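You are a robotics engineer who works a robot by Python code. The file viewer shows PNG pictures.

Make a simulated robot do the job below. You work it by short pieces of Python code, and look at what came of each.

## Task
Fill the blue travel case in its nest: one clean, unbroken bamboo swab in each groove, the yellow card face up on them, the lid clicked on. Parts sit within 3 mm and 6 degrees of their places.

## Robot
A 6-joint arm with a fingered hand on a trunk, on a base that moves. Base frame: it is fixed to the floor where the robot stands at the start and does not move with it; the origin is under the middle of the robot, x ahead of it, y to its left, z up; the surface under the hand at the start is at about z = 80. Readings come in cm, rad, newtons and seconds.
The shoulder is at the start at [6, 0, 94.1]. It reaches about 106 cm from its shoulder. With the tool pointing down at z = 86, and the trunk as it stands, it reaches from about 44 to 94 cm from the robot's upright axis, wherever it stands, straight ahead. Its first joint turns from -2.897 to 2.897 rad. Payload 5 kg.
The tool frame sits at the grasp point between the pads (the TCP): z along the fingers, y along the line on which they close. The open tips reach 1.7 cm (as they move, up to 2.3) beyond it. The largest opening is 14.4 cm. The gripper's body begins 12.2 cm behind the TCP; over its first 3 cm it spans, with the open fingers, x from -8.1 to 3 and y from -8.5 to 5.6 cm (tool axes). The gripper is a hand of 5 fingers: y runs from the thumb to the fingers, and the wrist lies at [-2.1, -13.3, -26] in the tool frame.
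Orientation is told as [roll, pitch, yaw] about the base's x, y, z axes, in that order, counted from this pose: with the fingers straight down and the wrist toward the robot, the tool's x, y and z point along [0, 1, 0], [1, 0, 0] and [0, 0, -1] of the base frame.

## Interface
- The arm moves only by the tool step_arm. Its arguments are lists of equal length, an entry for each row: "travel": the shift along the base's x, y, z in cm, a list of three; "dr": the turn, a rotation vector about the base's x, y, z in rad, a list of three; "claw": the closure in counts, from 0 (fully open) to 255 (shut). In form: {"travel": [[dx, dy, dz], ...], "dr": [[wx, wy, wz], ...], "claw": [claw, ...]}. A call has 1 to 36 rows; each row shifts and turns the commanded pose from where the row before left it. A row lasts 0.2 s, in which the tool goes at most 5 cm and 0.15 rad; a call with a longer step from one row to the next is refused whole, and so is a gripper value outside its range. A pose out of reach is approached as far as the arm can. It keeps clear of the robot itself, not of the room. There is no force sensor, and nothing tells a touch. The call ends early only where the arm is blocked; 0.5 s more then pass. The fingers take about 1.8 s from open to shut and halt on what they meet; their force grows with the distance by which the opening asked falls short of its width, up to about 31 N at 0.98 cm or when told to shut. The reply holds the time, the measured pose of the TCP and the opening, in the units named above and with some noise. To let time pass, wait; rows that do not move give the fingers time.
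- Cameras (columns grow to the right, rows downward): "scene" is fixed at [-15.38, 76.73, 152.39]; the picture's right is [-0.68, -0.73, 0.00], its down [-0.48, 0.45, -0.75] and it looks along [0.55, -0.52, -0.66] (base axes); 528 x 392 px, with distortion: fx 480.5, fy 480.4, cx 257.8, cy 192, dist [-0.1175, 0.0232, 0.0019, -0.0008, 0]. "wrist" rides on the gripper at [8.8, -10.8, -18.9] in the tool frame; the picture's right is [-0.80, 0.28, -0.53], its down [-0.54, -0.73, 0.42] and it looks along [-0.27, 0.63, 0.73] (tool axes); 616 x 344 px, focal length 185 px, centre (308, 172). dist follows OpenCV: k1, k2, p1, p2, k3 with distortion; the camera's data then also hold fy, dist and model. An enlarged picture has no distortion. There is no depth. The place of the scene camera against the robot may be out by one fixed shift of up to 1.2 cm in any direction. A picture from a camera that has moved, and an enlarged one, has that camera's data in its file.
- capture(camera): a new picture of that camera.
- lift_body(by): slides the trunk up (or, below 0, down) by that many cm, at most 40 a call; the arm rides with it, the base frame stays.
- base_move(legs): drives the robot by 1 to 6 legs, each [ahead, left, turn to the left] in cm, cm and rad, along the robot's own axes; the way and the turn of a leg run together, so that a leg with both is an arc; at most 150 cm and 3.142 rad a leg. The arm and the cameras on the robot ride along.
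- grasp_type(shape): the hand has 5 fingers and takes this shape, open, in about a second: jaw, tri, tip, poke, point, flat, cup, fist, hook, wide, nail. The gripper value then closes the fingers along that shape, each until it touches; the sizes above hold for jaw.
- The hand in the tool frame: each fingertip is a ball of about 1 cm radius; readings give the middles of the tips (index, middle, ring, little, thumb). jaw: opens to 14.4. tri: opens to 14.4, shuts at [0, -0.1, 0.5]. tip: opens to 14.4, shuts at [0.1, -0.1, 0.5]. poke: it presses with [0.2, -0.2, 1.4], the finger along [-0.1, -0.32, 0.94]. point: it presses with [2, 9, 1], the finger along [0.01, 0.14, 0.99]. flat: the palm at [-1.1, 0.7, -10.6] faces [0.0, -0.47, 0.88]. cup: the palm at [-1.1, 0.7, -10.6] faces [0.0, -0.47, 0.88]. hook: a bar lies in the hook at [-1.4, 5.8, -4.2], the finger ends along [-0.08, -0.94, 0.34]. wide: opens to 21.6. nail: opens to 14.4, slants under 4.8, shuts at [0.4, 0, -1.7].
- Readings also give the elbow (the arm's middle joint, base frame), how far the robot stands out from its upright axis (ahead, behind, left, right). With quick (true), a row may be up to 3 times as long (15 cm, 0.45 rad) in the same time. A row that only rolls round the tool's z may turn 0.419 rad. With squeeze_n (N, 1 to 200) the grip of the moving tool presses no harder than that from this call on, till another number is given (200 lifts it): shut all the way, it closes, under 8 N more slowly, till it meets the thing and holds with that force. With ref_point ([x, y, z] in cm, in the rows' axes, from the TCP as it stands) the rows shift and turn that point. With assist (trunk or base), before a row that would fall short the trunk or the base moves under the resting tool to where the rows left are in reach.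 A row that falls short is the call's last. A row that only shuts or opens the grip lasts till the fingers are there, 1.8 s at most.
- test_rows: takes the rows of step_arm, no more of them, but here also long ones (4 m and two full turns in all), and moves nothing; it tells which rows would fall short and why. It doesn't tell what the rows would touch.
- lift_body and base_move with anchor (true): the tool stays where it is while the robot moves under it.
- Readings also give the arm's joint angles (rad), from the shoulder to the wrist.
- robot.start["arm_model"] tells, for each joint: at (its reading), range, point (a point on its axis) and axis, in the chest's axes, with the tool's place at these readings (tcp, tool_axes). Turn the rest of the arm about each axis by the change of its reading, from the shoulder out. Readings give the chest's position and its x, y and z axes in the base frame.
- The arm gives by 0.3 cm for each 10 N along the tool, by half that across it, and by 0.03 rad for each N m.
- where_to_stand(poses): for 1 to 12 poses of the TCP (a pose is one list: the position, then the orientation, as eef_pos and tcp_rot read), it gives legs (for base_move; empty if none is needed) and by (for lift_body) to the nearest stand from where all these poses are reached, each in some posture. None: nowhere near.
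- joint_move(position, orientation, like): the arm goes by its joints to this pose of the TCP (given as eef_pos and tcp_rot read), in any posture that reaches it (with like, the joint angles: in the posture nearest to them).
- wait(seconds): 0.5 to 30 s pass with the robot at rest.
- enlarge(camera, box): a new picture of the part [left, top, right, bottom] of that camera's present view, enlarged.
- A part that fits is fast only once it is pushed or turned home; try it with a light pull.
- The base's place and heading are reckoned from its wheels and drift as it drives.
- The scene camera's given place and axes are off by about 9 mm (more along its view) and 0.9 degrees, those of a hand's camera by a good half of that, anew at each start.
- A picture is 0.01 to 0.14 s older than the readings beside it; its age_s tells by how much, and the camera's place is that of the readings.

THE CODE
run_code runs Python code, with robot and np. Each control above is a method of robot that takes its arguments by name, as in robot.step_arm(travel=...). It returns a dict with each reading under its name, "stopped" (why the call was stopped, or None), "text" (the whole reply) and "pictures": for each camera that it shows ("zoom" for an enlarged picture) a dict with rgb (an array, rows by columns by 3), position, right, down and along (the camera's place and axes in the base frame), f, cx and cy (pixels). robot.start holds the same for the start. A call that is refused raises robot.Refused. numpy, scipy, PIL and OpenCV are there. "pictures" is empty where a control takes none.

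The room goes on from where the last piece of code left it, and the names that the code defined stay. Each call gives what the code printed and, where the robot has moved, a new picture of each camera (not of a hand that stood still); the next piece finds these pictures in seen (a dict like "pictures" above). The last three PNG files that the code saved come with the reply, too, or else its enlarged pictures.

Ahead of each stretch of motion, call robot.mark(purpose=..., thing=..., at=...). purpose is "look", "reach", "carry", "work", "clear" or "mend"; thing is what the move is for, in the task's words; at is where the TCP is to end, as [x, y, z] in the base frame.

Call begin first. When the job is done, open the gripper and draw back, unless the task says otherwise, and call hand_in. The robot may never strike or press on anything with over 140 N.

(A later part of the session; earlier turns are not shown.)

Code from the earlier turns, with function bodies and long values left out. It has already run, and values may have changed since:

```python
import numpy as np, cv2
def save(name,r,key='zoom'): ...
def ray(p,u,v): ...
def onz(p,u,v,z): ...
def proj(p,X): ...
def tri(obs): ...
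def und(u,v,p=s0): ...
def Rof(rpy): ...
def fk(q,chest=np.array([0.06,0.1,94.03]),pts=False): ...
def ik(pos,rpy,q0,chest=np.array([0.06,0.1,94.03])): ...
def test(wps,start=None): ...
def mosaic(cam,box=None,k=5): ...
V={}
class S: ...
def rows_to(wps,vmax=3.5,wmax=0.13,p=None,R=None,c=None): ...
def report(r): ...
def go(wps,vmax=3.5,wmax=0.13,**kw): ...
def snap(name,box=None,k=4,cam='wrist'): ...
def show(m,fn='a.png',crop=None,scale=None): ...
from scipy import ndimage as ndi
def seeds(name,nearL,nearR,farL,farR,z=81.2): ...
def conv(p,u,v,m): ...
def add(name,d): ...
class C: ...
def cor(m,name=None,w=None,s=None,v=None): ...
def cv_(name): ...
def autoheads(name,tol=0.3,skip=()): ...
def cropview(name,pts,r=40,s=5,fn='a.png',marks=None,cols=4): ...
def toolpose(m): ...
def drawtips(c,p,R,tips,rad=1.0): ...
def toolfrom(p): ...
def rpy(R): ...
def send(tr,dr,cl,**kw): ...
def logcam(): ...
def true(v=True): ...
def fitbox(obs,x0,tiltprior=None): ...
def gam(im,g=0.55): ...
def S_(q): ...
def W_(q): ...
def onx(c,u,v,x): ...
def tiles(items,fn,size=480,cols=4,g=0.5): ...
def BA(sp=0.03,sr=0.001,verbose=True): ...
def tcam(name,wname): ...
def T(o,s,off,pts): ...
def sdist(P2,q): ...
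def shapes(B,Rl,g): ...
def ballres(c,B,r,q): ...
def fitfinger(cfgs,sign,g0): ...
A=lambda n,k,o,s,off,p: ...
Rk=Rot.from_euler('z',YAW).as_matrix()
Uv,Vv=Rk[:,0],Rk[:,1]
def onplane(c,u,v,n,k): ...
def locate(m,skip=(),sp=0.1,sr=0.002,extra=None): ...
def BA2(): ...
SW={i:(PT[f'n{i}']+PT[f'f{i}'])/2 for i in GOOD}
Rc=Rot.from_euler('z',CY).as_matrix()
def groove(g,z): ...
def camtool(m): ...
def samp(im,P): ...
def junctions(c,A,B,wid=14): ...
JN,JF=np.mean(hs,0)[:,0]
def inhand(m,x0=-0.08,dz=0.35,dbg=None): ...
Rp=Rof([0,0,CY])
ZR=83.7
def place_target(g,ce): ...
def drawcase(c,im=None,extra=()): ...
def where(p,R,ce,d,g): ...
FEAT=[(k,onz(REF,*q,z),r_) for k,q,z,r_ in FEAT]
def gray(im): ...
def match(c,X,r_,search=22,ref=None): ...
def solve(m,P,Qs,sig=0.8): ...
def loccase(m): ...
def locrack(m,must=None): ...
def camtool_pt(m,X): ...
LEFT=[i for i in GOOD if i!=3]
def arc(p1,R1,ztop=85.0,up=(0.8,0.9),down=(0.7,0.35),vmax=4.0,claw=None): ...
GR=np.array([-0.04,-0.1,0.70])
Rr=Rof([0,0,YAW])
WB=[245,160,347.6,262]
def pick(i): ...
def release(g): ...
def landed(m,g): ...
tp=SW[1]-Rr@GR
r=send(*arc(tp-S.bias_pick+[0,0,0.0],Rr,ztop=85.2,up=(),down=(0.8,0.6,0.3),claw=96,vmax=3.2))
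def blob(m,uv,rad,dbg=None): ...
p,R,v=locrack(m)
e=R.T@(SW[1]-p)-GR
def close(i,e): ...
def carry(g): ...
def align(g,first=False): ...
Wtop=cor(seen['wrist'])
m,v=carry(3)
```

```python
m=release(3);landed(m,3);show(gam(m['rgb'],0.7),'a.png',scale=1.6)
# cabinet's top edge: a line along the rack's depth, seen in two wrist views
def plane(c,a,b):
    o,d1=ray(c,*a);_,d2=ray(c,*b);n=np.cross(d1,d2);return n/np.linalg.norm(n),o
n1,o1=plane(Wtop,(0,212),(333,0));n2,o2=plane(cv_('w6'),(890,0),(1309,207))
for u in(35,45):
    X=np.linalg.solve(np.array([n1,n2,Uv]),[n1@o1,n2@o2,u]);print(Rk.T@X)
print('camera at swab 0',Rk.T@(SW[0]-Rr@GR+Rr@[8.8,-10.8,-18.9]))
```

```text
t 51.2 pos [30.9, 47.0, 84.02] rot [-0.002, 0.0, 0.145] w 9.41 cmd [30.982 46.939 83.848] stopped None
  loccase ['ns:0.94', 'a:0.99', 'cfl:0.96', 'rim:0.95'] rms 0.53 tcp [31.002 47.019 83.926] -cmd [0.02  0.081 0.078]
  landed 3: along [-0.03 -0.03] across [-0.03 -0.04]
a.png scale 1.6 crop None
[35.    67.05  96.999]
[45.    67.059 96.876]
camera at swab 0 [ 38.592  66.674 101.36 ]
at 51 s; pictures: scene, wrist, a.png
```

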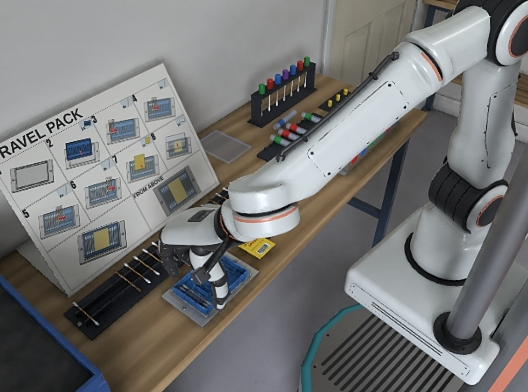

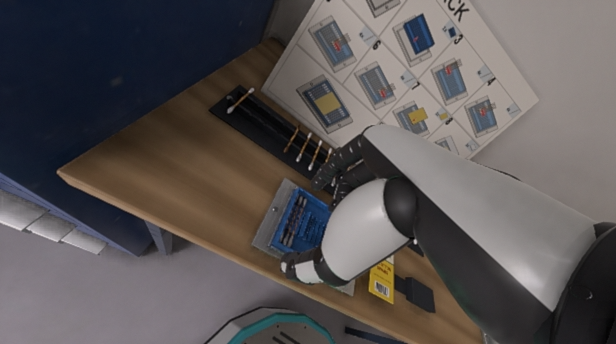

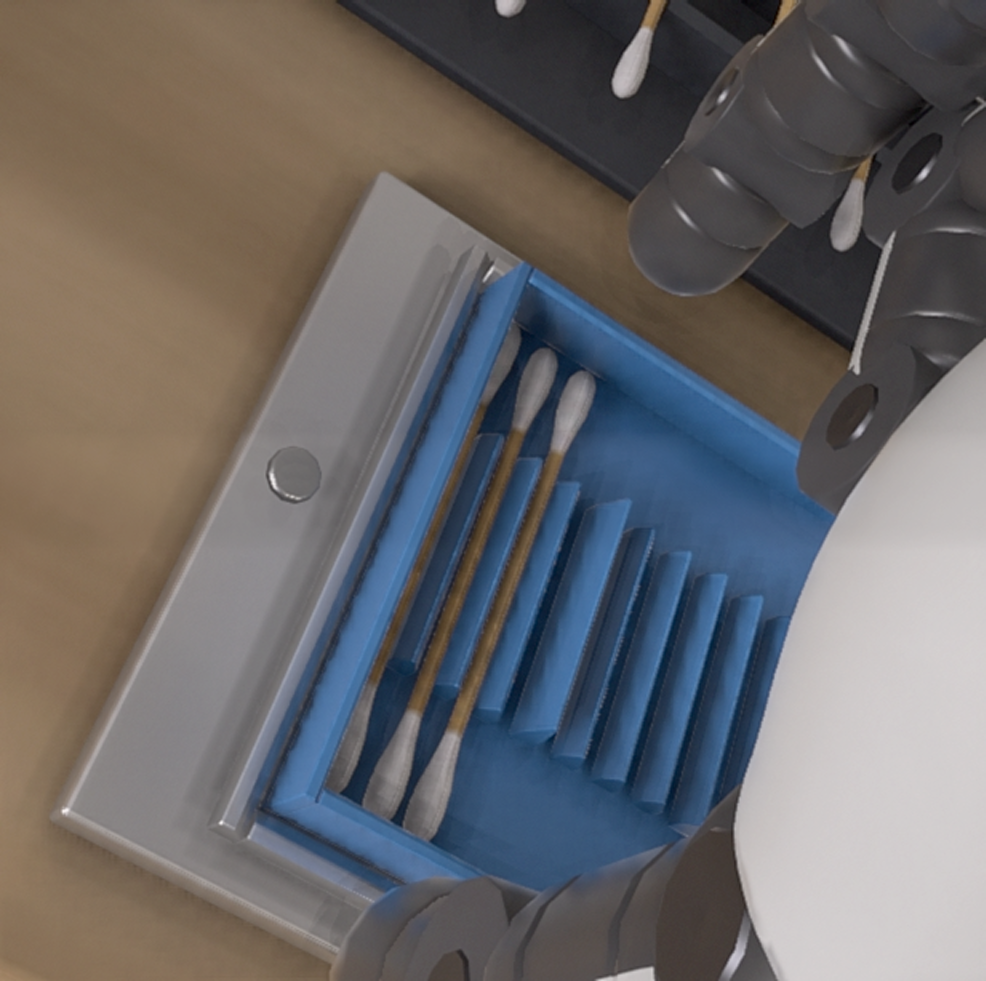

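```python
def casebox():
    c=cor(S.wp);q=proj(c,np.array([f[1] for f in FEAT]));l=min(245,q[:,0].min()-12);t=min(165,q[:,1].min()-12);b=max(262,q[:,1].max()+12)
    return [float(l),float(t),340.0,float(b)]
def pick(i):
    tp=SW[i]-Rr@GR
    robot.mark(purpose='reach',thing='bamboo swab',at=[round(float(a),2) for a in tp])
    send(*arc(tp-S.bias_pick,Rr,up=(0.6,),down=(0.8,0.6,0.3),claw=96))
    for it in range(3):
        m=snap(f'p{i}',WB,6);p,R,v=locrack(m);e=R.T@(SW[i]-p)-GR;print('  swab off the pinch line',e)
        if it==0: S.bias_pick=0.5*S.bias_pick+0.5*(p-S.p)
        if abs(e[0])<0.15 and abs(e[1])<0.3 and abs(e[2])<0.2: break
        go([(S.p+R@e,S.R,None)])
    else: raise RuntimeError('not aligned')
    return close(i,e)
def align(g,first=False):
    for it in range(3):
        m=snap(f'g{g}',casebox(),6);ce,d,J=inhand(m,x0=S.x0,dz=S.z0-0.5);p,R,v=loccase(m);X,dd=where(p,R,ce,d,g)
        if it==0 and first: S.bias_place=0.5*S.bias_place+0.5*(p-S.p)
        e=np.array([0.0,{1:-0.07,16:0.07}.get(g,0),0])-[X[0],X[1],0]
        if abs(e[0])<0.12 and abs(e[1])<(0.09 if g in(1,16) else 0.15) and p[2]<84.0: return m,v
        e[2]=min(0,ZR-p[2])*0.7 if p[2]>83.75 else 0
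        go([(S.p+Rc@e*0.9,S.R,None)])
    raise RuntimeError('not aligned')
def release(g):
    robot.mark(purpose='clear',thing='bamboo swab',at=[round(float(a),2) for a in S.p])
    r=send([[0,0,0]],[[0,0,0]],[96])
    return snap(f'r{g}',casebox(),6)
def cycle(i,g,fn='a.png'):
    print('== swab',i,'groove',g)
    pick(i);carry(g);m=release(g);show(gam(m['rgb'],0.7),fn,scale=1.3);E=landed(m,g)
    assert abs(E[:,1]).max()<0.17 and abs(E[:,0]-[JN,JF]).max()<0.3,'look at the landing'
cycle(0,4)
```

```text
== swab 0 groove 4
t 53.9 pos [40.86, 64.29, 82.44] rot [-0.002, 0.0, 0.143] w 9.41 cmd [40.768 64.223 82.46 ] stopped None
  locrack ['n0', 'f0'] rms 0.17 tcp [40.782 64.308 82.436] -cmd [ 0.015  0.085 -0.024]
  swab off the pinch line [-0.023 -0.069 -0.024]
t 55.4 pos [40.86, 64.3, 82.46] rot [-0.002, 0.0, 0.145] w 7.19 cmd [40.768 64.223 82.46 ] stopped None
  in hand [-0.064 -0.108  0.565] dir [-0.001  1.    -0.003] res [ 0.1 -0.2 -0.3  0.3 -0.3  0.3 -0.4 -1.5  0.1] tips [-0.07  4.54  0.56] [ 0.01 -4.79  0.37]
t 58.3 pos [31.15, 46.17, 83.87] rot [-0.002, 0.0, 0.145] w 7.05 cmd [31.144 46.226 83.774] stopped None
  in hand [-0.054 -0.071  0.625] dir [-0.003  1.    -0.005] res [ 0.2 -0.3 -0.3  0.3 -0.   0.7 -0.3 -1.6 -0.3] tips [0.06 4.6  0.63] [ 0.06 -4.64  0.38]
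  loccase ['ns:0.92', 'a:0.99', 'b:0.98', 'cfl:0.97', 'rim:0.93'] rms 0.38 tcp [31.204 46.212 83.776] -cmd [ 0.059 -0.014  0.002]
  swab vs groove 4: along 0.018 across -0.081 z 83.15 yaw -0.21
t 59.8 pos [31.15, 46.19, 83.89] rot [-0.002, 0.0, 0.145] w 8.96 cmd [31.144 46.226 83.774] stopped None
a.png scale 1.3 crop None
  loccase ['ns:0.96', 'a:0.99', 'b:0.98', 'cfl:0.97', 'rim:0.92'] rms 0.36 tcp [31.203 46.225 83.801] -cmd [ 0.059 -0.001  0.027]
  landed 4: along [ 0.   -0.01] across [0.02 0.02]
at 60 s; pictures: scene, wrist, a.png
```

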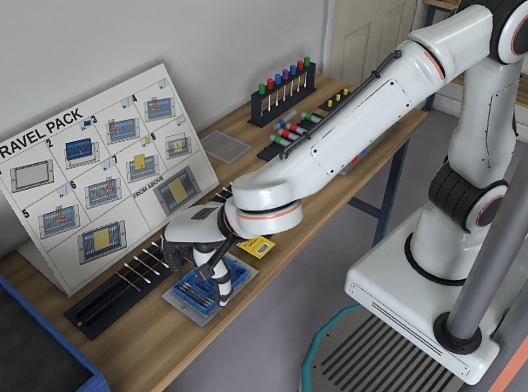

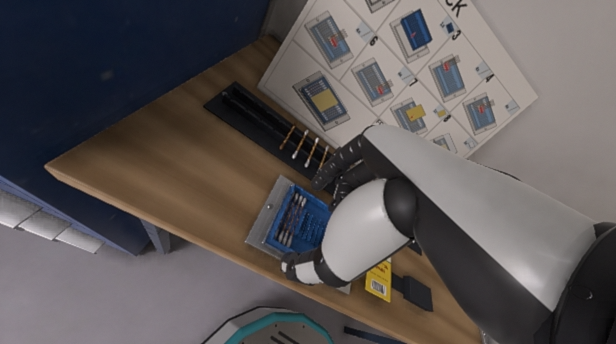

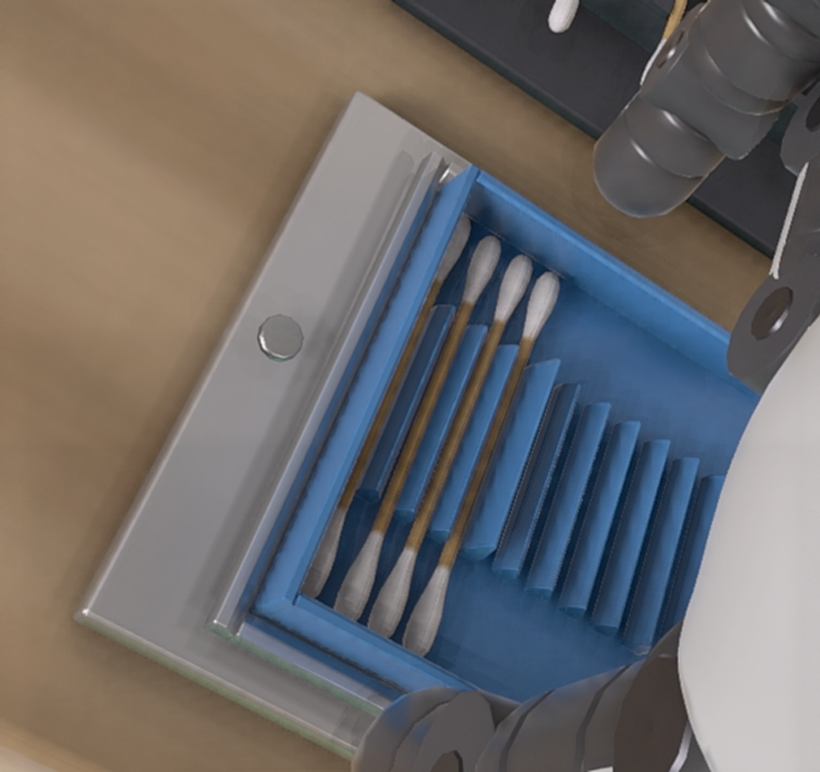

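```python
cycle(5,5,'a.png');cycle(6,6,'a.png');cycle(7,7,'a.png')
```

```text
== swab 5 groove 5
t 62.1 pos [42.35, 52.53, 82.35] rot [-0.002, 0.0, 0.145] w 8.98 cmd [42.427 52.35  82.472] stopped None
  locrack ['n5', 'f5'] rms 0.16 tcp [42.526 52.38  82.414] -cmd [ 0.1    0.03  -0.058]
  swab off the pinch line [ 0.055 -0.111 -0.046]
t 63.6 pos [42.34, 52.53, 82.39] rot [-0.002, 0.0, 0.145] w 6.97 cmd [42.427 52.35  82.472] stopped None
  in hand [ 0.013 -0.219  0.614] dir [-0.006  1.     0.01 ] res [ 0.1 -0.  -0.3 -0.  -0.   0.  -0.7 -0.8  0.2] tips [0.08 4.33 0.6 ] [-0.02 -4.84  0.42]
t 65.8 pos [31.45, 45.67, 83.85] rot [-0.002, 0.0, 0.145] w 6.93 cmd [31.37  45.519 83.761] stopped None
  in hand [ 0.031 -0.23   0.652] dir [-0.009  1.     0.008] res [ 0.2  0.1 -0.2 -0.1  0.5  0.4 -0.6 -0.6  0.2] tips [0.08 4.33 0.6 ] [-0.02 -4.84  0.42]
  loccase ['ns:0.90', 'a:0.99', 'b:0.99', 'cfl:0.98', 'rim:0.90'] rms 0.42 tcp [31.481 45.607 83.757] -cmd [ 0.111  0.088 -0.004]
  swab vs groove 5: along 0.046 across 0.064 z 83.10 yaw -0.46
t 67.3 pos [31.45, 45.68, 83.88] rot [-0.002, 0.0, 0.145] w 9.4 cmd [31.37  45.519 83.761] stopped None
a.png scale 1.3 crop None
  loccase ['ns:0.91', 'a:0.99', 'b:0.98', 'cfl:0.97', 'rim:0.91'] rms 0.4 tcp [31.48  45.62  83.791] -cmd [0.11  0.101 0.03 ]
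  landed 5: along [0.09 0.09] across [-0.1  -0.06]
== swab 6 groove 6
t 69.5 pos [42.73, 49.99, 82.46] rot [-0.002, 0.0, 0.145] w 9.37 cmd [42.712 49.999 82.495] stopped None
  locrack ['n6', 'f6'] rms 0.19 tcp [42.782 50.001 82.482] -cmd [ 0.07   0.002 -0.013]
  swab off the pinch line [ 0.053 -0.021  0.022]
t 71.0 pos [42.7, 50.01, 82.5] rot [-0.002, 0.0, 0.145] w 7.05 cmd [42.712 49.999 82.495] stopped None
  in hand [-0.002 -0.172  0.677] dir [-0.003  1.     0.001] res [-0.  -0.  -0.2 -0.  -0.4 -0.3 -0.8 -0.8  0.2] tips [0.02 4.48 0.56] [ 0.01 -4.88  0.49]
t 73.2 pos [31.44, 44.86, 83.75] rot [-0.002, -0.002, 0.145] w 6.86 cmd [31.398 44.806 83.758] stopped None
  in hand [ 0.027 -0.17   0.721] dir [-0.009  1.     0.014] res [ 0.1  0.1 -0.2 -0.2  0.4  0.3 -0.6 -0.1 -0.5] tips [0.02 4.48 0.56] [-0.09 -4.67  0.41]
  loccase ['ns:0.90', 'a:0.99', 'b:0.98', 'cfl:0.97', 'rim:0.92'] rms 0.4 tcp [31.491 44.938 83.686] -cmd [ 0.093  0.132 -0.071]
  swab vs groove 6: along 0.021 across 0.099 z 82.97 yaw -0.50
t 74.7 pos [31.45, 44.85, 83.76] rot [-0.002, 0.0, 0.145] w 9.25 cmd [31.398 44.806 83.758] stopped None
a.png scale 1.3 crop None
  loccase ['ns:0.92', 'a:0.99', 'b:0.97', 'cfl:0.96', 'rim:0.90'] rms 0.35 tcp [31.497 44.929 83.704] -cmd [ 0.099  0.124 -0.054]
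  landed 6: along [0.02 0.  ] across [-0.04 -0.05]
== swab 7 groove 7
t 77.0 pos [43.01, 47.61, 82.48] rot [-0.002, 0.0, 0.145] w 9.25 cmd [43.037 47.654 82.485] stopped None
  locrack ['n7', 'f7'] rms 0.18 tcp [43.052 47.67  82.514] -cmd [0.016 0.016 0.03 ]
  swab off the pinch line [0.005 0.04  0.053]
t 78.7 pos [43.01, 47.63, 82.5] rot [-0.002, 0.0, 0.145] w 7.06 cmd [43.037 47.654 82.485] stopped None
  in hand [-0.033 -0.067  0.635] dir [0.019 1.    0.001] res [-0.2 -0.7 -0.   0.8 -1.5 -0.   0.9 -1.8 -0.4] tips [0.01 4.49 0.6 ] [ 0.   -4.51  0.38]
t 80.8 pos [31.44, 44.15, 83.91] rot [-0.002, -0.002, 0.145] w 7.02 cmd [31.387 44.093 83.79 ] stopped None
  in hand [-0.043 -0.091  0.631] dir [0.016 1.    0.005] res [-0.2 -0.7 -0.1  0.7 -1.5 -0.2  0.6 -1.7 -0.5] tips [0.01 4.49 0.6 ] [ 0.   -4.51  0.38]
  loccase ['ns:0.89', 'a:0.99', 'b:0.97', 'cfl:0.97', 'rim:0.90'] rms 0.52 tcp [31.523 44.133 83.842] -cmd [0.136 0.04  0.053]
  swab vs groove 7: along 0.014 across -0.073 z 83.21 yaw 0.94
t 82.3 pos [31.44, 44.13, 83.93] rot [-0.002, 0.0, 0.145] w 8.99 cmd [31.387 44.093 83.79 ] stopped None
a.png scale 1.3 crop None
  loccase ['ns:0.87', 'a:0.99', 'b:0.97', 'cfl:0.96', 'rim:0.89'] rms 0.56 tcp [31.522 44.122 83.867] -cmd [0.135 0.03  0.077]
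  landed 7: along [0.08 0.09] across [0.02 0.02]
at 82 s; pictures: scene, wrist, a.png
```

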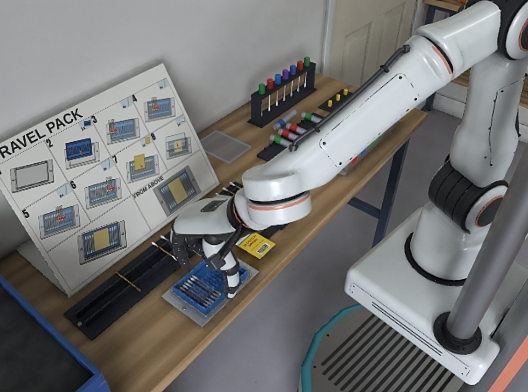

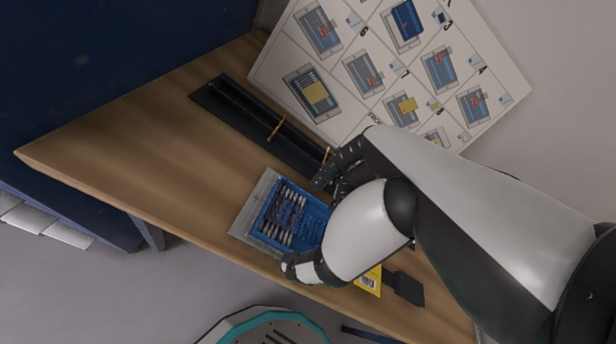

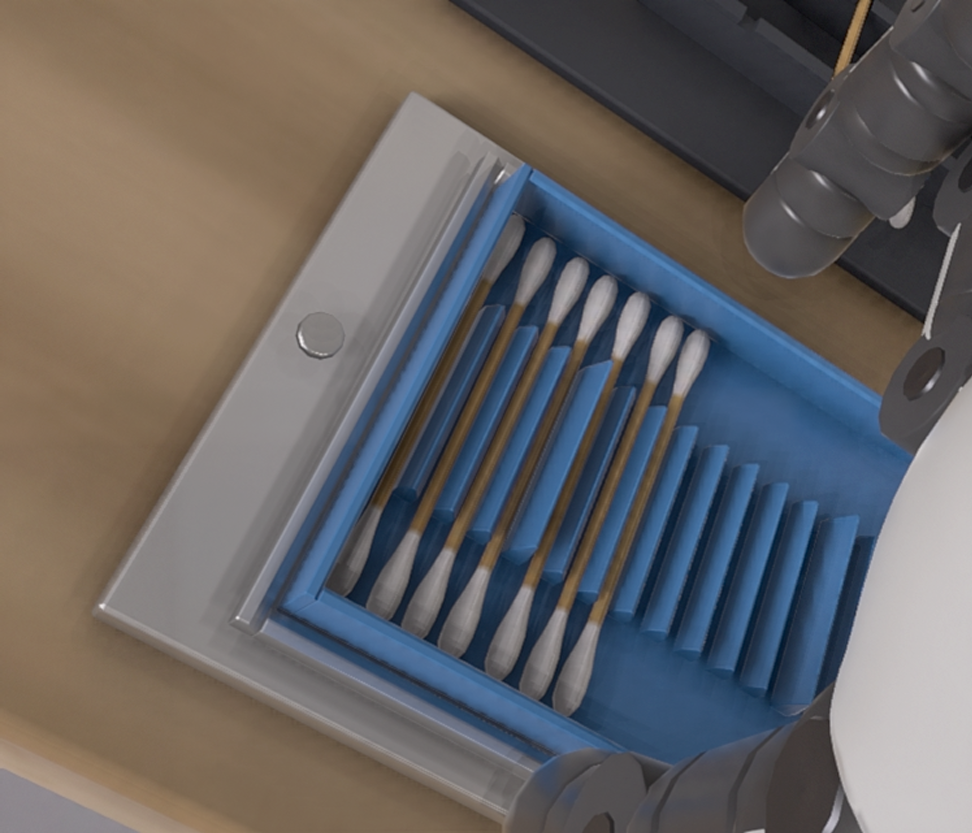

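```python
cycle(8,8);cycle(9,9);cycle(11,10);cycle(12,11)
```

```text
== swab 8 groove 8
t 84.5 pos [43.49, 45.2, 82.39] rot [-0.003, 0.0, 0.145] w 8.99 cmd [43.397 45.29  82.46 ] stopped None
  locrack ['n8', 'f8'] rms 0.38 tcp [43.474 45.239 82.43 ] -cmd [ 0.077 -0.052 -0.031]
  swab off the pinch line [ 0.081 -0.031 -0.034]
t 86.0 pos [43.43, 45.21, 82.48] rot [-0.002, 0.0, 0.145] w 6.96 cmd [43.397 45.29  82.46 ] stopped None
  in hand [ 0.033 -0.223  0.693] dir [0.006 1.    0.01 ] res [-0.2 -0.1  0.   0.  -0.8 -0.6 -0.1 -0.1 -0.5] tips [0.03 4.43 0.58] [ 0.05 -4.74  0.56]
t 88.1 pos [31.65, 43.51, 83.69] rot [-0.003, -0.002, 0.143] w 6.86 cmd [31.628 43.385 83.743] stopped None
  in hand [ 0.046 -0.252  0.742] dir [-0.004  1.     0.007] res [-0.   0.1 -0.1 -0.2  0.  -0.1 -0.5  0.2 -0.6] tips [0.03 4.43 0.58] [ 0.05 -4.74  0.56]
  loccase ['ns:0.89', 'a:0.99', 'b:0.96', 'cfl:0.96', 'rim:0.89'] rms 0.45 tcp [31.798 43.432 83.727] -cmd [ 0.169  0.048 -0.016]
  swab vs groove 8: along 0.025 across -0.017 z 82.98 yaw -0.30
t 89.5 pos [31.65, 43.51, 83.72] rot [-0.002, 0.0, 0.145] w 9.48 cmd [31.628 43.385 83.743] stopped None
a.png scale 1.3 crop None
  loccase ['ns:0.86', 'a:0.99', 'b:0.96', 'cfl:0.96', 'rim:0.89'] rms 0.4 tcp [31.801 43.443 83.76 ] -cmd [0.173 0.058 0.017]
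  landed 8: along [0.08 0.06] across [0.04 0.03]
== swab 9 groove 9
t 91.6 pos [43.86, 43.07, 82.72] rot [-0.002, 0.0, 0.145] w 9.49 cmd [43.719 42.954 82.477] stopped None
  locrack ['n9', 'f9'] rms 0.3 tcp [43.808 43.047 82.709] -cmd [0.089 0.093 0.232]
  swab off the pinch line [-0.101 -0.047  0.246]
t 92.1 pos [43.71, 42.92, 82.4] rot [-0.002, 0.0, 0.145] w 9.49 cmd [43.686 42.847 82.232] stopped None
  locrack ['n9', 'f9'] rms 0.32 tcp [43.702 42.951 82.347] -cmd [0.015 0.105 0.115]
  swab off the pinch line [-0.022  0.071 -0.116]
t 94.0 pos [43.73, 42.93, 82.43] rot [-0.002, 0.0, 0.145] w 7.04 cmd [43.686 42.847 82.232] stopped None
  in hand [-0.071 -0.055  0.526] dir [ 0.005  1.    -0.009] res [-0.1 -0.4 -0.2  0.4 -0.8 -0.1 -0.2 -1.5  0.1] tips [-0.03  4.6   0.59] [-0.06 -4.73  0.49]
t 96.2 pos [31.41, 42.93, 83.72] rot [-0.002, -0.002, 0.143] w 7.04 cmd [31.52  42.781 83.755] stopped None
  in hand [-0.04  -0.004  0.572] dir [-0.001  1.    -0.02 ] res [ 0.2 -0.3 -0.3  0.4  0.1  0.8 -0.  -1.5 -0.1] tips [-0.03  4.6   0.59] [ 0.01 -4.58  0.47]
  loccase ['ns:0.86', 'a:0.98', 'b:0.96', 'cfl:0.95', 'rim:0.88'] rms 0.47 tcp [31.595 42.936 83.773] -cmd [0.075 0.155 0.018]
  swab vs groove 9: along -0.000 across 0.135 z 83.20 yaw -0.11
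t 97.7 pos [31.41, 42.95, 83.73] rot [-0.002, 0.0, 0.145] w 8.96 cmd [31.52  42.781 83.755] stopped None
a.png scale 1.3 crop None
  loccase ['ns:0.88', 'a:0.98', 'b:0.96', 'cfl:0.96', 'rim:0.88'] rms 0.45 tcp [31.595 42.948 83.779] -cmd [0.075 0.167 0.024]
  landed 9: along [-0.   -0.02] across [-0.04 -0.04]
== swab 11 groove 10
t 100.2 pos [44.4, 38.1, 82.28] rot [-0.002, 0.0, 0.145] w 8.97 cmd [44.373 38.153 82.355] stopped None
  locrack ['n11', 'f11'] rms 0.14 tcp [44.418 38.168 82.302] -cmd [ 0.045  0.015 -0.053]
  swab off the pinch line [ 0.021  0.031 -0.162]
t 101.7 pos [44.39, 38.11, 82.3] rot [-0.002, 0.0, 0.145] w 7.09 cmd [44.373 38.153 82.355] stopped None
  in hand [-0.026 -0.134  0.466] dir [0.003 1.    0.006] res [-0.  -0.3 -0.2  0.2 -0.6  0.  -0.2 -1.1 -0.6] tips [0.12 4.62 0.59] [-0.01 -4.71  0.4 ]
t 104.0 pos [31.7, 42.03, 83.69] rot [-0.002, -0.002, 0.145] w 7.02 cmd [31.739 42.006 83.743] stopped None
  in hand [-0.024 -0.145  0.505] dir [-0.009  1.     0.003] res [ 0.2 -0.1 -0.4  0.   0.1  0.6 -1.  -1.3 -0.8] tips [-0.01  4.65  0.63] [ 0.09 -4.69  0.39]
  loccase ['ns:0.86', 'a:0.98', 'b:0.95', 'cfl:0.95', 'rim:0.84'] rms 0.6 tcp [31.809 42.066 83.666] -cmd [ 0.071  0.06  -0.077]
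  swab vs groove 10: along -0.054 across -0.040 z 83.16 yaw -0.51
t 105.5 pos [31.7, 42.03, 83.7] rot [-0.002, 0.0, 0.145] w 9.39 cmd [31.739 42.006 83.743] stopped None
a.png scale 1.3 crop None
  loccase ['ns:0.84', 'a:0.98', 'b:0.94', 'cfl:0.95', 'rim:0.86'] rms 0.6 tcp [31.816 42.062 83.676] -cmd [ 0.077  0.055 -0.068]
  landed 10: along [0.03 0.03] across [0.03 0.03]
== swab 12 groove 11
t 107.9 pos [44.63, 35.81, 82.34] rot [-0.002, 0.0, 0.143] w 9.4 cmd [44.735 35.791 82.434] stopped None
  locrack ['n12', 'f12'] rms 0.23 tcp [44.725 35.803 82.429] -cmd [-0.01   0.012 -0.004]
  swab off the pinch line [ 0.007  0.07  -0.032]
t 109.8 pos [44.64, 35.82, 82.37] rot [-0.002, 0.0, 0.145] w 7.11 cmd [44.735 35.791 82.434] stopped None
  in hand [-0.061  0.012  0.592] dir [ 0.004  1.    -0.002] res [-0.1 -0.4 -0.3  0.3 -1.1 -0.2 -0.5 -1.5 -0.9] tips [-0.04  4.74  0.6 ] [ 0.02 -4.46  0.46]
t 112.1 pos [31.78, 41.54, 83.81] rot [-0.002, -0.002, 0.145] w 7.1 cmd [31.708 41.351 83.785] stopped None
  in hand [-0.06   0.013  0.601] dir [ 0.002  1.    -0.001] res [-0.1 -0.3 -0.3  0.2 -0.9 -0.2 -0.6 -1.4 -0.8] tips [-0.04  4.74  0.6 ] [ 0.02 -4.46  0.46]
  loccase ['ns:0.82', 'a:0.98', 'b:0.93', 'cfl:0.95', 'rim:0.84'] rms 0.68 tcp [31.89  41.45  83.871] -cmd [0.182 0.099 0.086]
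  swab vs groove 11: along 0.096 across 0.002 z 83.27 yaw 0.15
t 113.6 pos [31.79, 41.53, 83.83] rot [-0.002, 0.0, 0.145] w 9.02 cmd [31.708 41.351 83.785] stopped None
a.png scale 1.3 crop None
  loccase ['ns:0.80', 'a:0.98', 'b:0.94', 'cfl:0.95', 'rim:0.84'] rms 0.65 tcp [31.899 41.445 83.891] -cmd [0.19  0.094 0.105]
  landed 11: along [0.14 0.14] across [0.04 0.05]
at 114 s; pictures: scene, wrist, a.png
```

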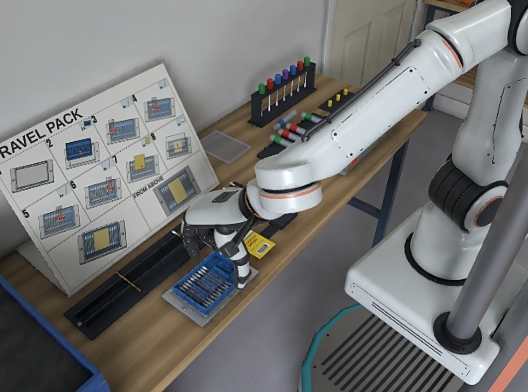

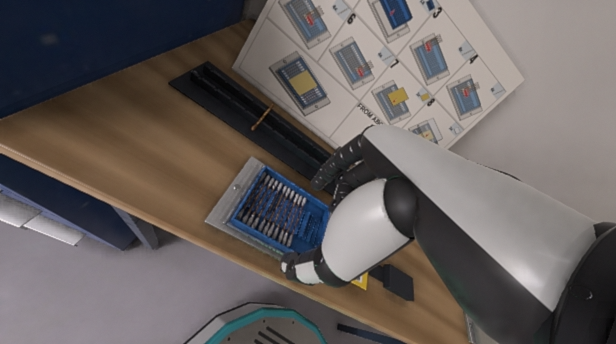

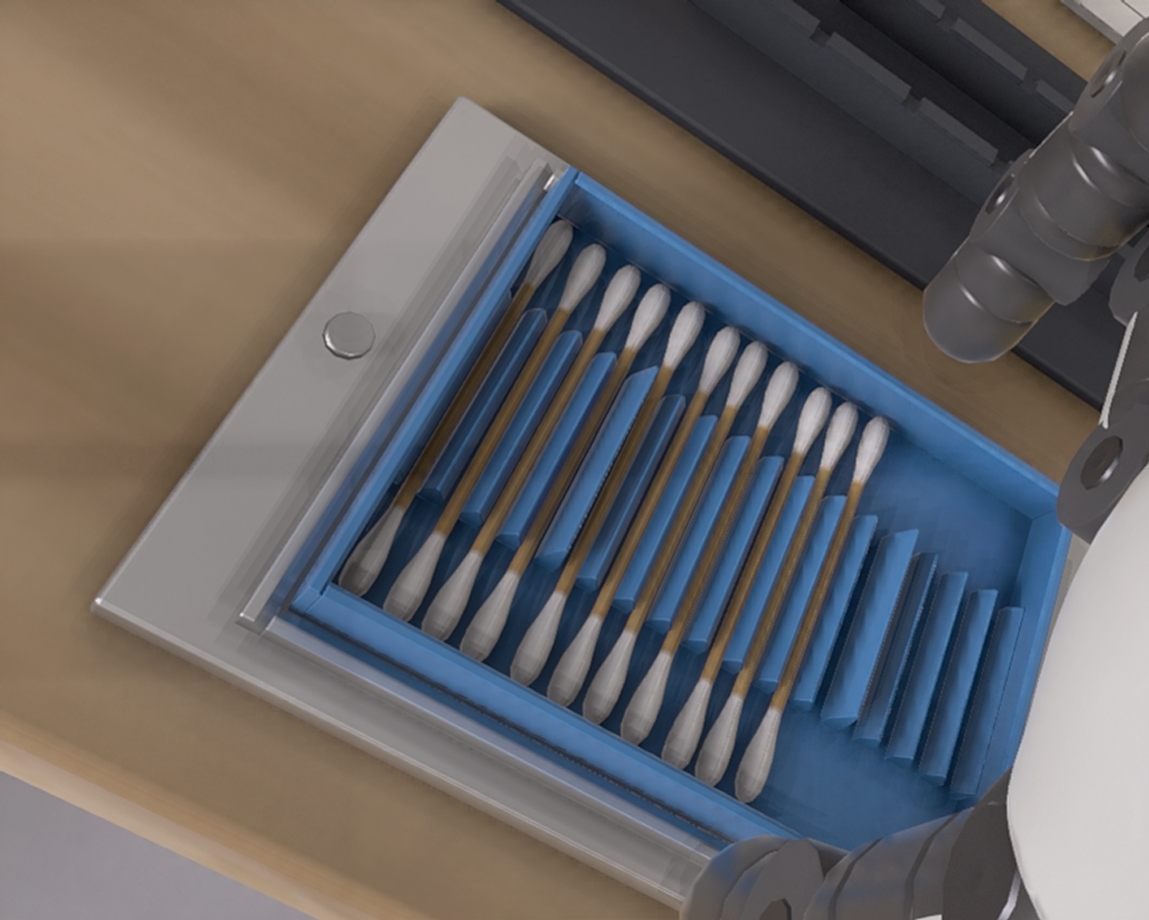

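```python
m=V['r11'];p,R,v=loccase(m);show(drawcase(cor(m,v=v)),'b.png',scale=1.8)
S.bias_pick=np.array([0.03,0.03,0.0])
def align(g,first=False):
    for it in range(3):
        m=snap(f'g{g}',casebox(),6);ce,d,J=inhand(m,x0=S.x0,dz=S.z0-0.5);p,R,v=loccase(m);X,dd=where(p,R,ce,d,g)
        if it==0 and first: S.bias_place=0.5*S.bias_place+0.5*(p-S.p+[0.03,0,0])
        e=np.array([-0.03,{1:-0.07,16:0.07}.get(g,0),0])-[X[0],X[1],0]
        if abs(e[0])<0.12 and abs(e[1])<(0.09 if g in(1,16) else 0.15) and p[2]<84.0: return m,v
        e[2]=min(0,ZR-p[2])*0.7 if p[2]>83.75 else 0
        go([(S.p+Rc@e*0.9,S.R,None)])
    raise RuntimeError('not aligned')
cycle(13,12);cycle(14,13)
```

```text
loccase ['ns:0.80', 'a:0.98', 'b:0.94', 'cfl:0.95', 'rim:0.84'] rms 0.65 tcp [31.899 41.445 83.891] -cmd [0.19  0.094 0.105]
b.png scale 1.8 crop None
== swab 13 groove 12
t 115.9 pos [45.13, 33.57, 82.48] rot [-0.002, 0.0, 0.145] w 9.04 cmd [45.101 33.414 82.461] stopped None
  locrack ['n13', 'f13'] rms 0.2 tcp [45.111 33.554 82.546] -cmd [0.01  0.14  0.085]
  swab off the pinch line [-0.11   0.003  0.086]
t 117.4 pos [45.15, 33.58, 82.51] rot [-0.002, 0.0, 0.145] w 6.9 cmd [45.101 33.414 82.461] stopped None
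  in hand [-0.189 -0.183  0.765] dir [-0.015  1.     0.003] res [ 0.1  0.1 -0.5 -0.3 -0.1 -0.2 -1.9 -1.2 -0.4] tips [0.11 4.46 0.64] [-0.05 -4.7   0.49]
t 119.9 pos [31.92, 40.96, 83.79] rot [-0.002, 0.0, 0.145] w 6.83 cmd [31.937 40.805 83.725] stopped None
  in hand [-0.188 -0.222  0.79 ] dir [-0.02   1.     0.008] res [ 0.1  0.3 -0.5 -0.5  0.2 -0.1 -2.2 -0.9 -0.7] tips [0.11 4.46 0.64] [-0.05 -4.7   0.49]
  loccase ['ns:0.81', 'a:0.98', 'b:0.94', 'cfl:0.94', 'rim:0.83'] rms 0.64 tcp [31.997 40.819 83.758] -cmd [0.06  0.014 0.033]
  swab vs groove 12: along -0.125 across -0.067 z 82.97 yaw -1.10
t 121.4 pos [31.92, 40.82, 83.89] rot [-0.002, 0.0, 0.145] w 9.21 cmd [31.937 40.805 83.725] stopped None
a.png scale 1.3 crop None
  loccase ['ns:0.84', 'a:0.98', 'b:0.94', 'cfl:0.95', 'rim:0.81'] rms 0.65 tcp [31.933 40.837 83.782] -cmd [-0.004  0.032  0.057]
  landed 12: along [-0.06 -0.06] across [0.04 0.05]
== swab 14 groove 13
t 123.9 pos [45.47, 31.19, 82.55] rot [-0.002, 0.0, 0.145] w 9.22 cmd [45.451 30.983 82.417] stopped None
  locrack ['n14', 'f14'] rms 0.09 tcp [45.466 31.156 82.497] -cmd [0.015 0.173 0.08 ]
  swab off the pinch line [-0.086 -0.008  0.037]
t 125.4 pos [45.47, 31.2, 82.6] rot [-0.002, 0.0, 0.145] w 6.94 cmd [45.451 30.983 82.417] stopped None
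  in hand [-0.136 -0.312  0.695] dir [-0.025  1.    -0.01 ] res [ 0.4  0.2 -0.7 -0.4  1.   0.7 -2.1 -1.5  0.2] tips [0.03 4.24 0.6 ] [ 0.09 -4.91  0.41]
t 128.1 pos [32.15, 40.09, 83.92] rot [-0.002, 0.0, 0.145] w 6.87 cmd [32.196 40.117 83.721] stopped None
  in hand [-0.189 -0.343  0.681] dir [-0.026  1.    -0.015] res [ 0.2  0.3 -0.8 -0.6  0.3 -0.2 -3.  -1.8 -0.3] tips [0.03 4.24 0.6 ] [ 0.03 -4.83  0.52]
  loccase ['ns:0.80', 'a:0.98', 'b:0.93', 'cfl:0.94', 'rim:0.82'] rms 0.65 tcp [32.302 40.173 83.866] -cmd [0.106 0.056 0.145]
  swab vs groove 13: along -0.038 across -0.049 z 83.19 yaw -1.43
t 129.6 pos [32.15, 40.09, 83.9] rot [-0.002, 0.0, 0.145] w 9.28 cmd [32.196 40.117 83.721] stopped None
a.png scale 1.3 crop None
  loccase ['ns:0.82', 'a:0.98', 'b:0.93', 'cfl:0.93', 'rim:0.81'] rms 0.69 tcp [32.296 40.167 83.827] -cmd [0.1   0.049 0.106]
  landed 13: along [0.02 0.07] across [-0.01 -0.03]
at 130 s; pictures: scene, wrist, b.png, a.png
```

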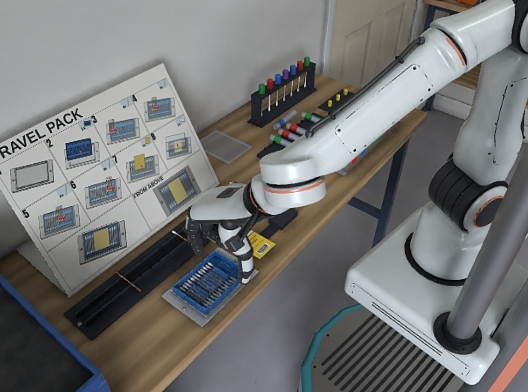

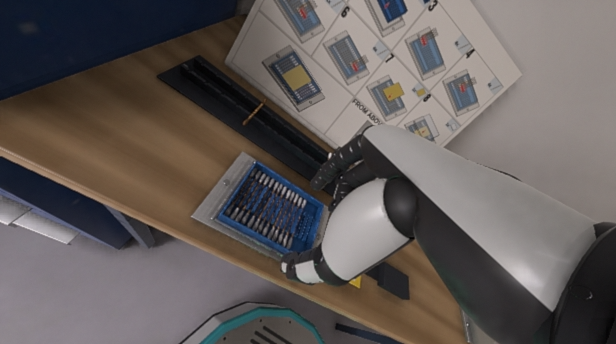

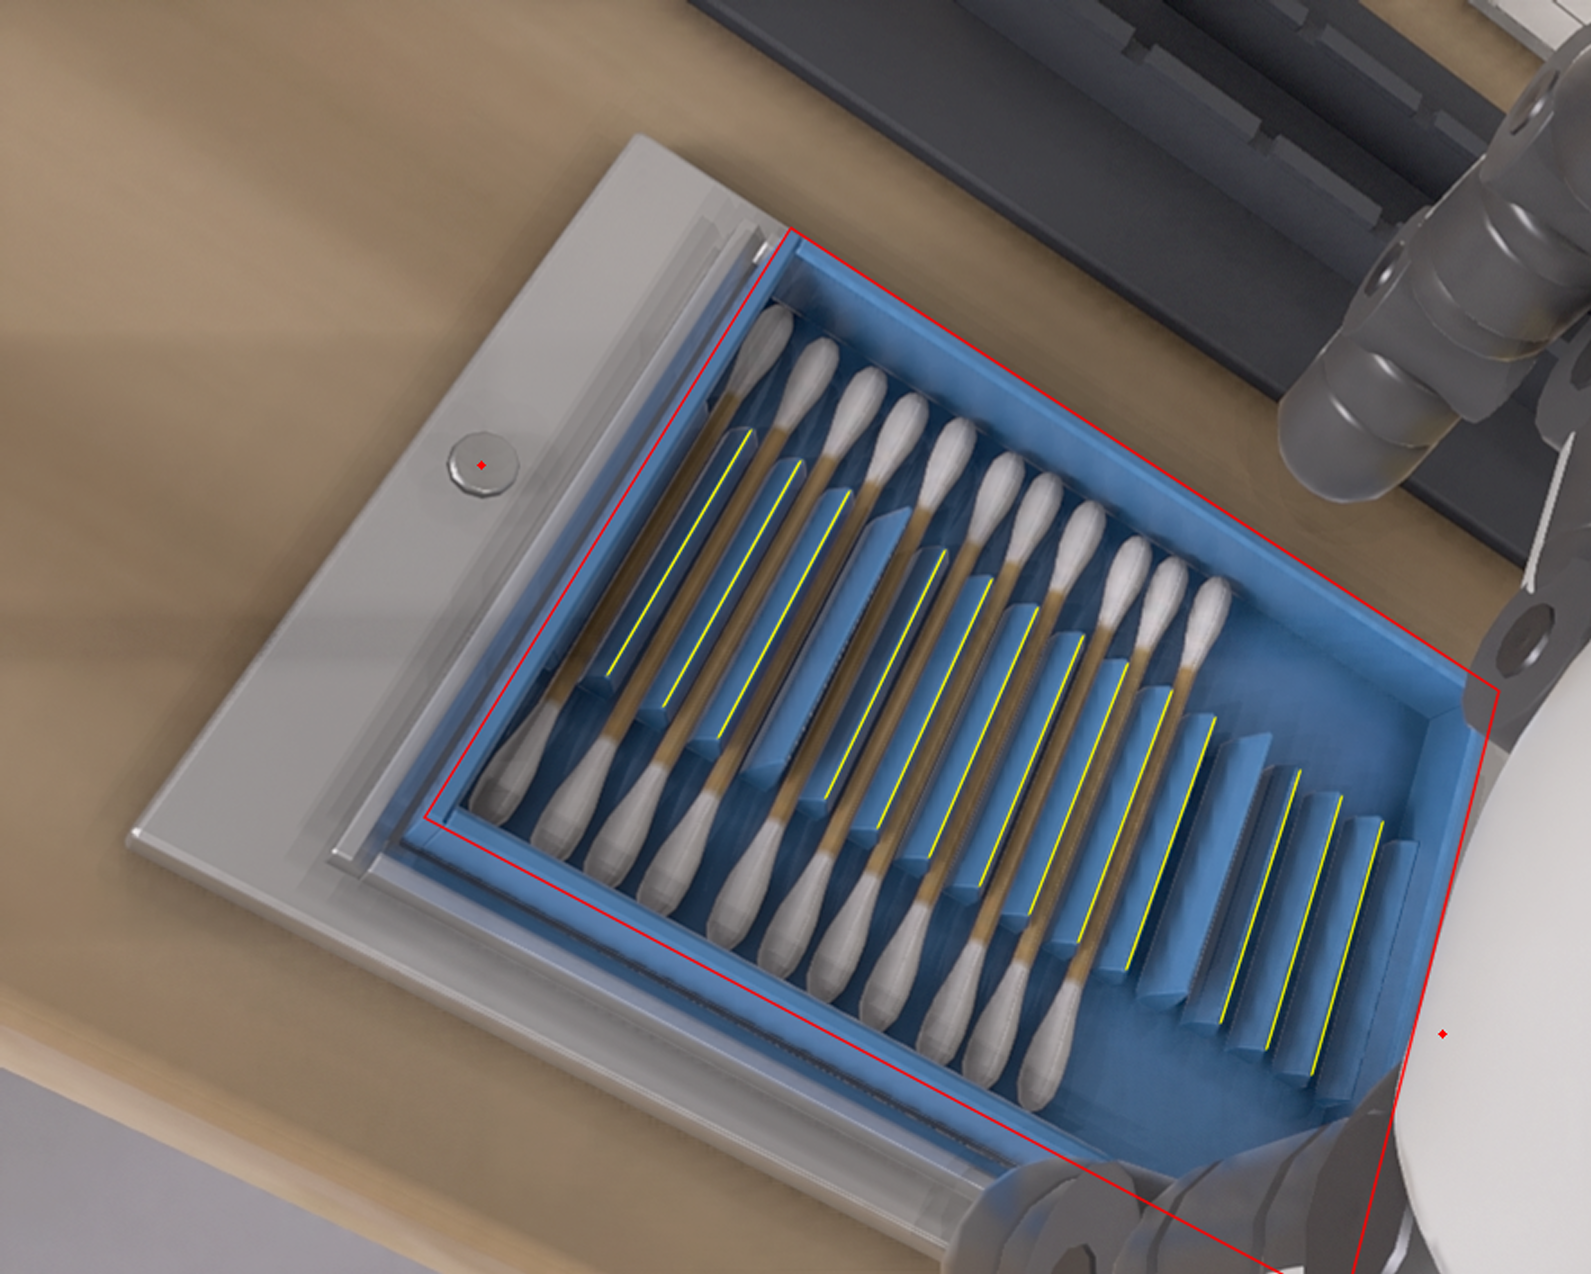

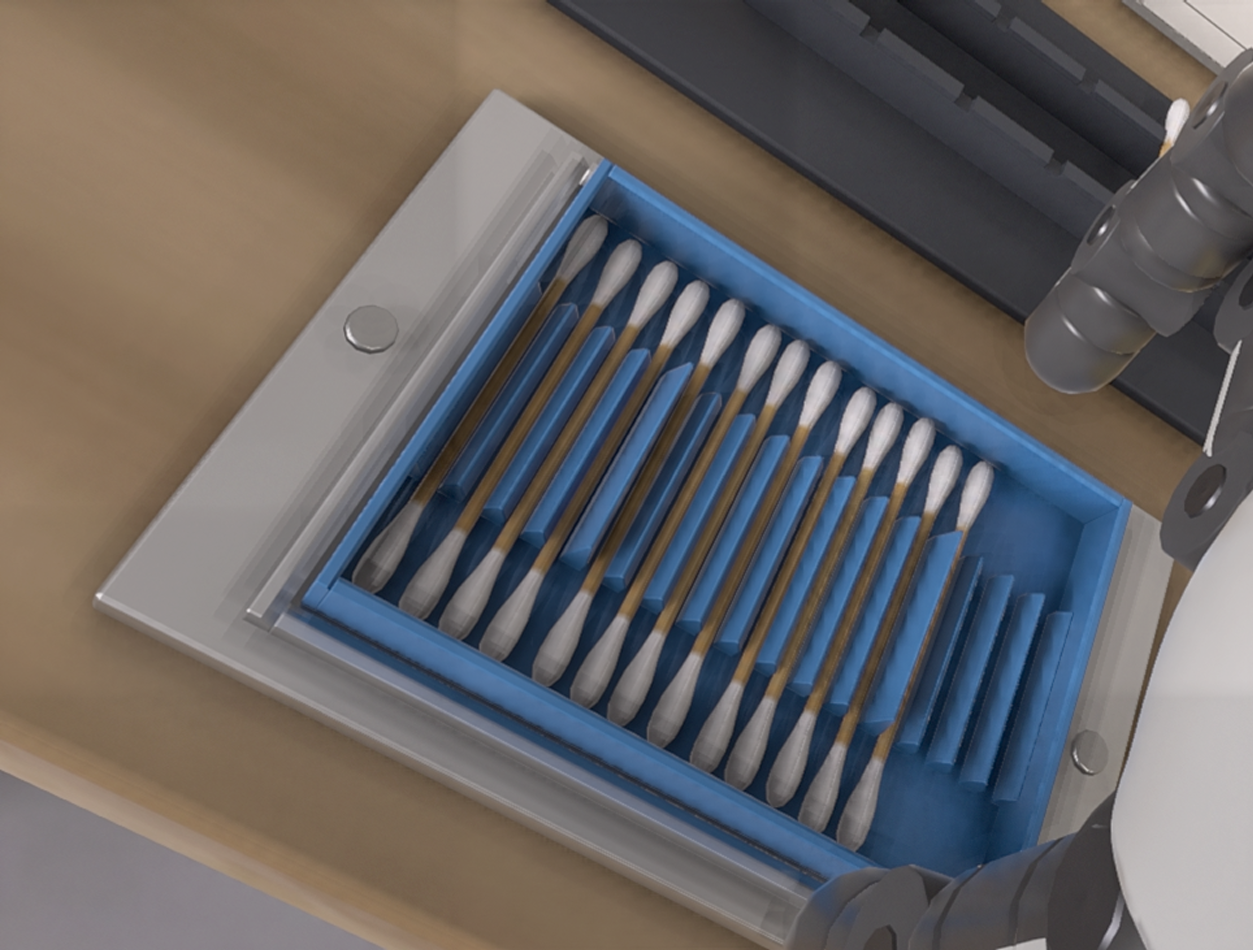

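```python
GR=np.array([-0.015,-0.1,0.68]);S.bias_pick=np.array([0.02,0.12,0.04])
cycle(16,14);cycle(17,15)
```

```text
== swab 16 groove 14
t 132.4 pos [46.18, 26.39, 82.4] rot [-0.002, 0.0, 0.145] w 9.28 cmd [46.142 26.174 82.4  ] stopped None
  locrack ['n16', 'f16'] rms 0.37 tcp [46.223 26.35  82.431] -cmd [0.081 0.176 0.031]
  swab off the pinch line [-0.045 -0.068 -0.009]
t 134.0 pos [46.18, 26.4, 82.43] rot [-0.002, 0.0, 0.145] w 6.96 cmd [46.142 26.174 82.4  ] stopped None
  in hand [-0.083 -0.422  0.572] dir [-0.016  1.     0.012] res [ 0.1  0.2 -0.4 -0.4  0.3 -0.  -1.7 -0.9 -0.2] tips [0.05 4.24 0.55] [-0.01 -5.02  0.36]
t 136.7 pos [32.49, 39.44, 83.7] rot [-0.002, -0.002, 0.145] w 6.83 cmd [32.403 39.386 83.663] stopped None
  in hand [-0.078 -0.428  0.631] dir [-0.015  1.     0.022] res [ 0.2  0.1 -0.5 -0.3  0.3  0.1 -1.6 -1.1 -0.1] tips [0.06 4.18 0.68] [-0.01 -5.02  0.36]
  loccase ['ns:0.79', 'a:0.98', 'b:0.93', 'cfl:0.94', 'rim:0.80'] rms 0.86 tcp [32.528 39.453 83.713] -cmd [0.125 0.067 0.05 ]
  swab vs groove 14: along -0.003 across 0.016 z 83.08 yaw -0.84
t 138.2 pos [32.5, 39.44, 83.71] rot [-0.002, 0.0, 0.145] w 9.07 cmd [32.403 39.386 83.663] stopped None
a.png scale 1.3 crop None
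  loccase ['ns:0.80', 'a:0.95', 'b:0.92', 'cfl:0.94', 'rim:0.80'] rms 0.88 tcp [32.535 39.46  83.729] -cmd [0.132 0.074 0.066]
  landed 14: along [0.06 0.06] across [ 0.02 -0.02]
== swab 17 groove 15
t 140.9 pos [46.57, 23.88, 82.38] rot [-0.002, 0.0, 0.143] w 9.07 cmd [46.453 23.771 82.406] stopped None
  locrack ['n17', 'f17'] rms 0.44 tcp [46.568 23.796 82.45 ] -cmd [0.115 0.025 0.044]
  swab off the pinch line [ 0.132 -0.047  0.008]
t 142.4 pos [46.56, 23.88, 82.43] rot [-0.002, 0.0, 0.145] w 6.93 cmd [46.453 23.771 82.406] stopped None
  in hand [ 0.162 -0.155  0.709] dir [0.01  1.    0.013] res [ 0.1 -0.4  0.   0.6 -0.2  0.7  1.  -0.8 -0.1] tips [0.01 4.46 0.67] [-0.05 -4.75  0.39]
t 145.3 pos [32.26, 38.34, 83.71] rot [-0.002, -0.002, 0.145] w 6.9 cmd [32.259 38.406 83.682] stopped None
  in hand [ 0.198 -0.138  0.828] dir [0.001 1.    0.009] res [ 0.2  0.   0.2  0.2  0.9  1.   1.1  0.7 -0.1] tips [-0.02  4.46  0.59] [ 0.07 -4.72  0.49]
  loccase ['ns:0.76', 'a:0.98', 'b:0.91', 'cfl:0.94', 'rim:0.79'] rms 0.93 tcp [32.291 38.503 83.663] -cmd [ 0.032  0.098 -0.018]
  swab vs groove 15: along -0.082 across 0.086 z 82.83 yaw 0.08
t 146.7 pos [32.27, 38.33, 83.7] rot [-0.002, 0.0, 0.145] w 9.33 cmd [32.259 38.406 83.682] stopped None
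a.png scale 1.3 crop None
  loccase ['ns:0.76', 'a:0.98', 'b:0.91', 'cfl:0.93', 'rim:0.79'] rms 0.9 tcp [32.297 38.488 83.657] -cmd [ 0.038  0.083 -0.024]
  landed 15: along [-0.08 -0.09] across [0.01 0.01]
at 147 s; pictures: scene, wrist, a.png
```

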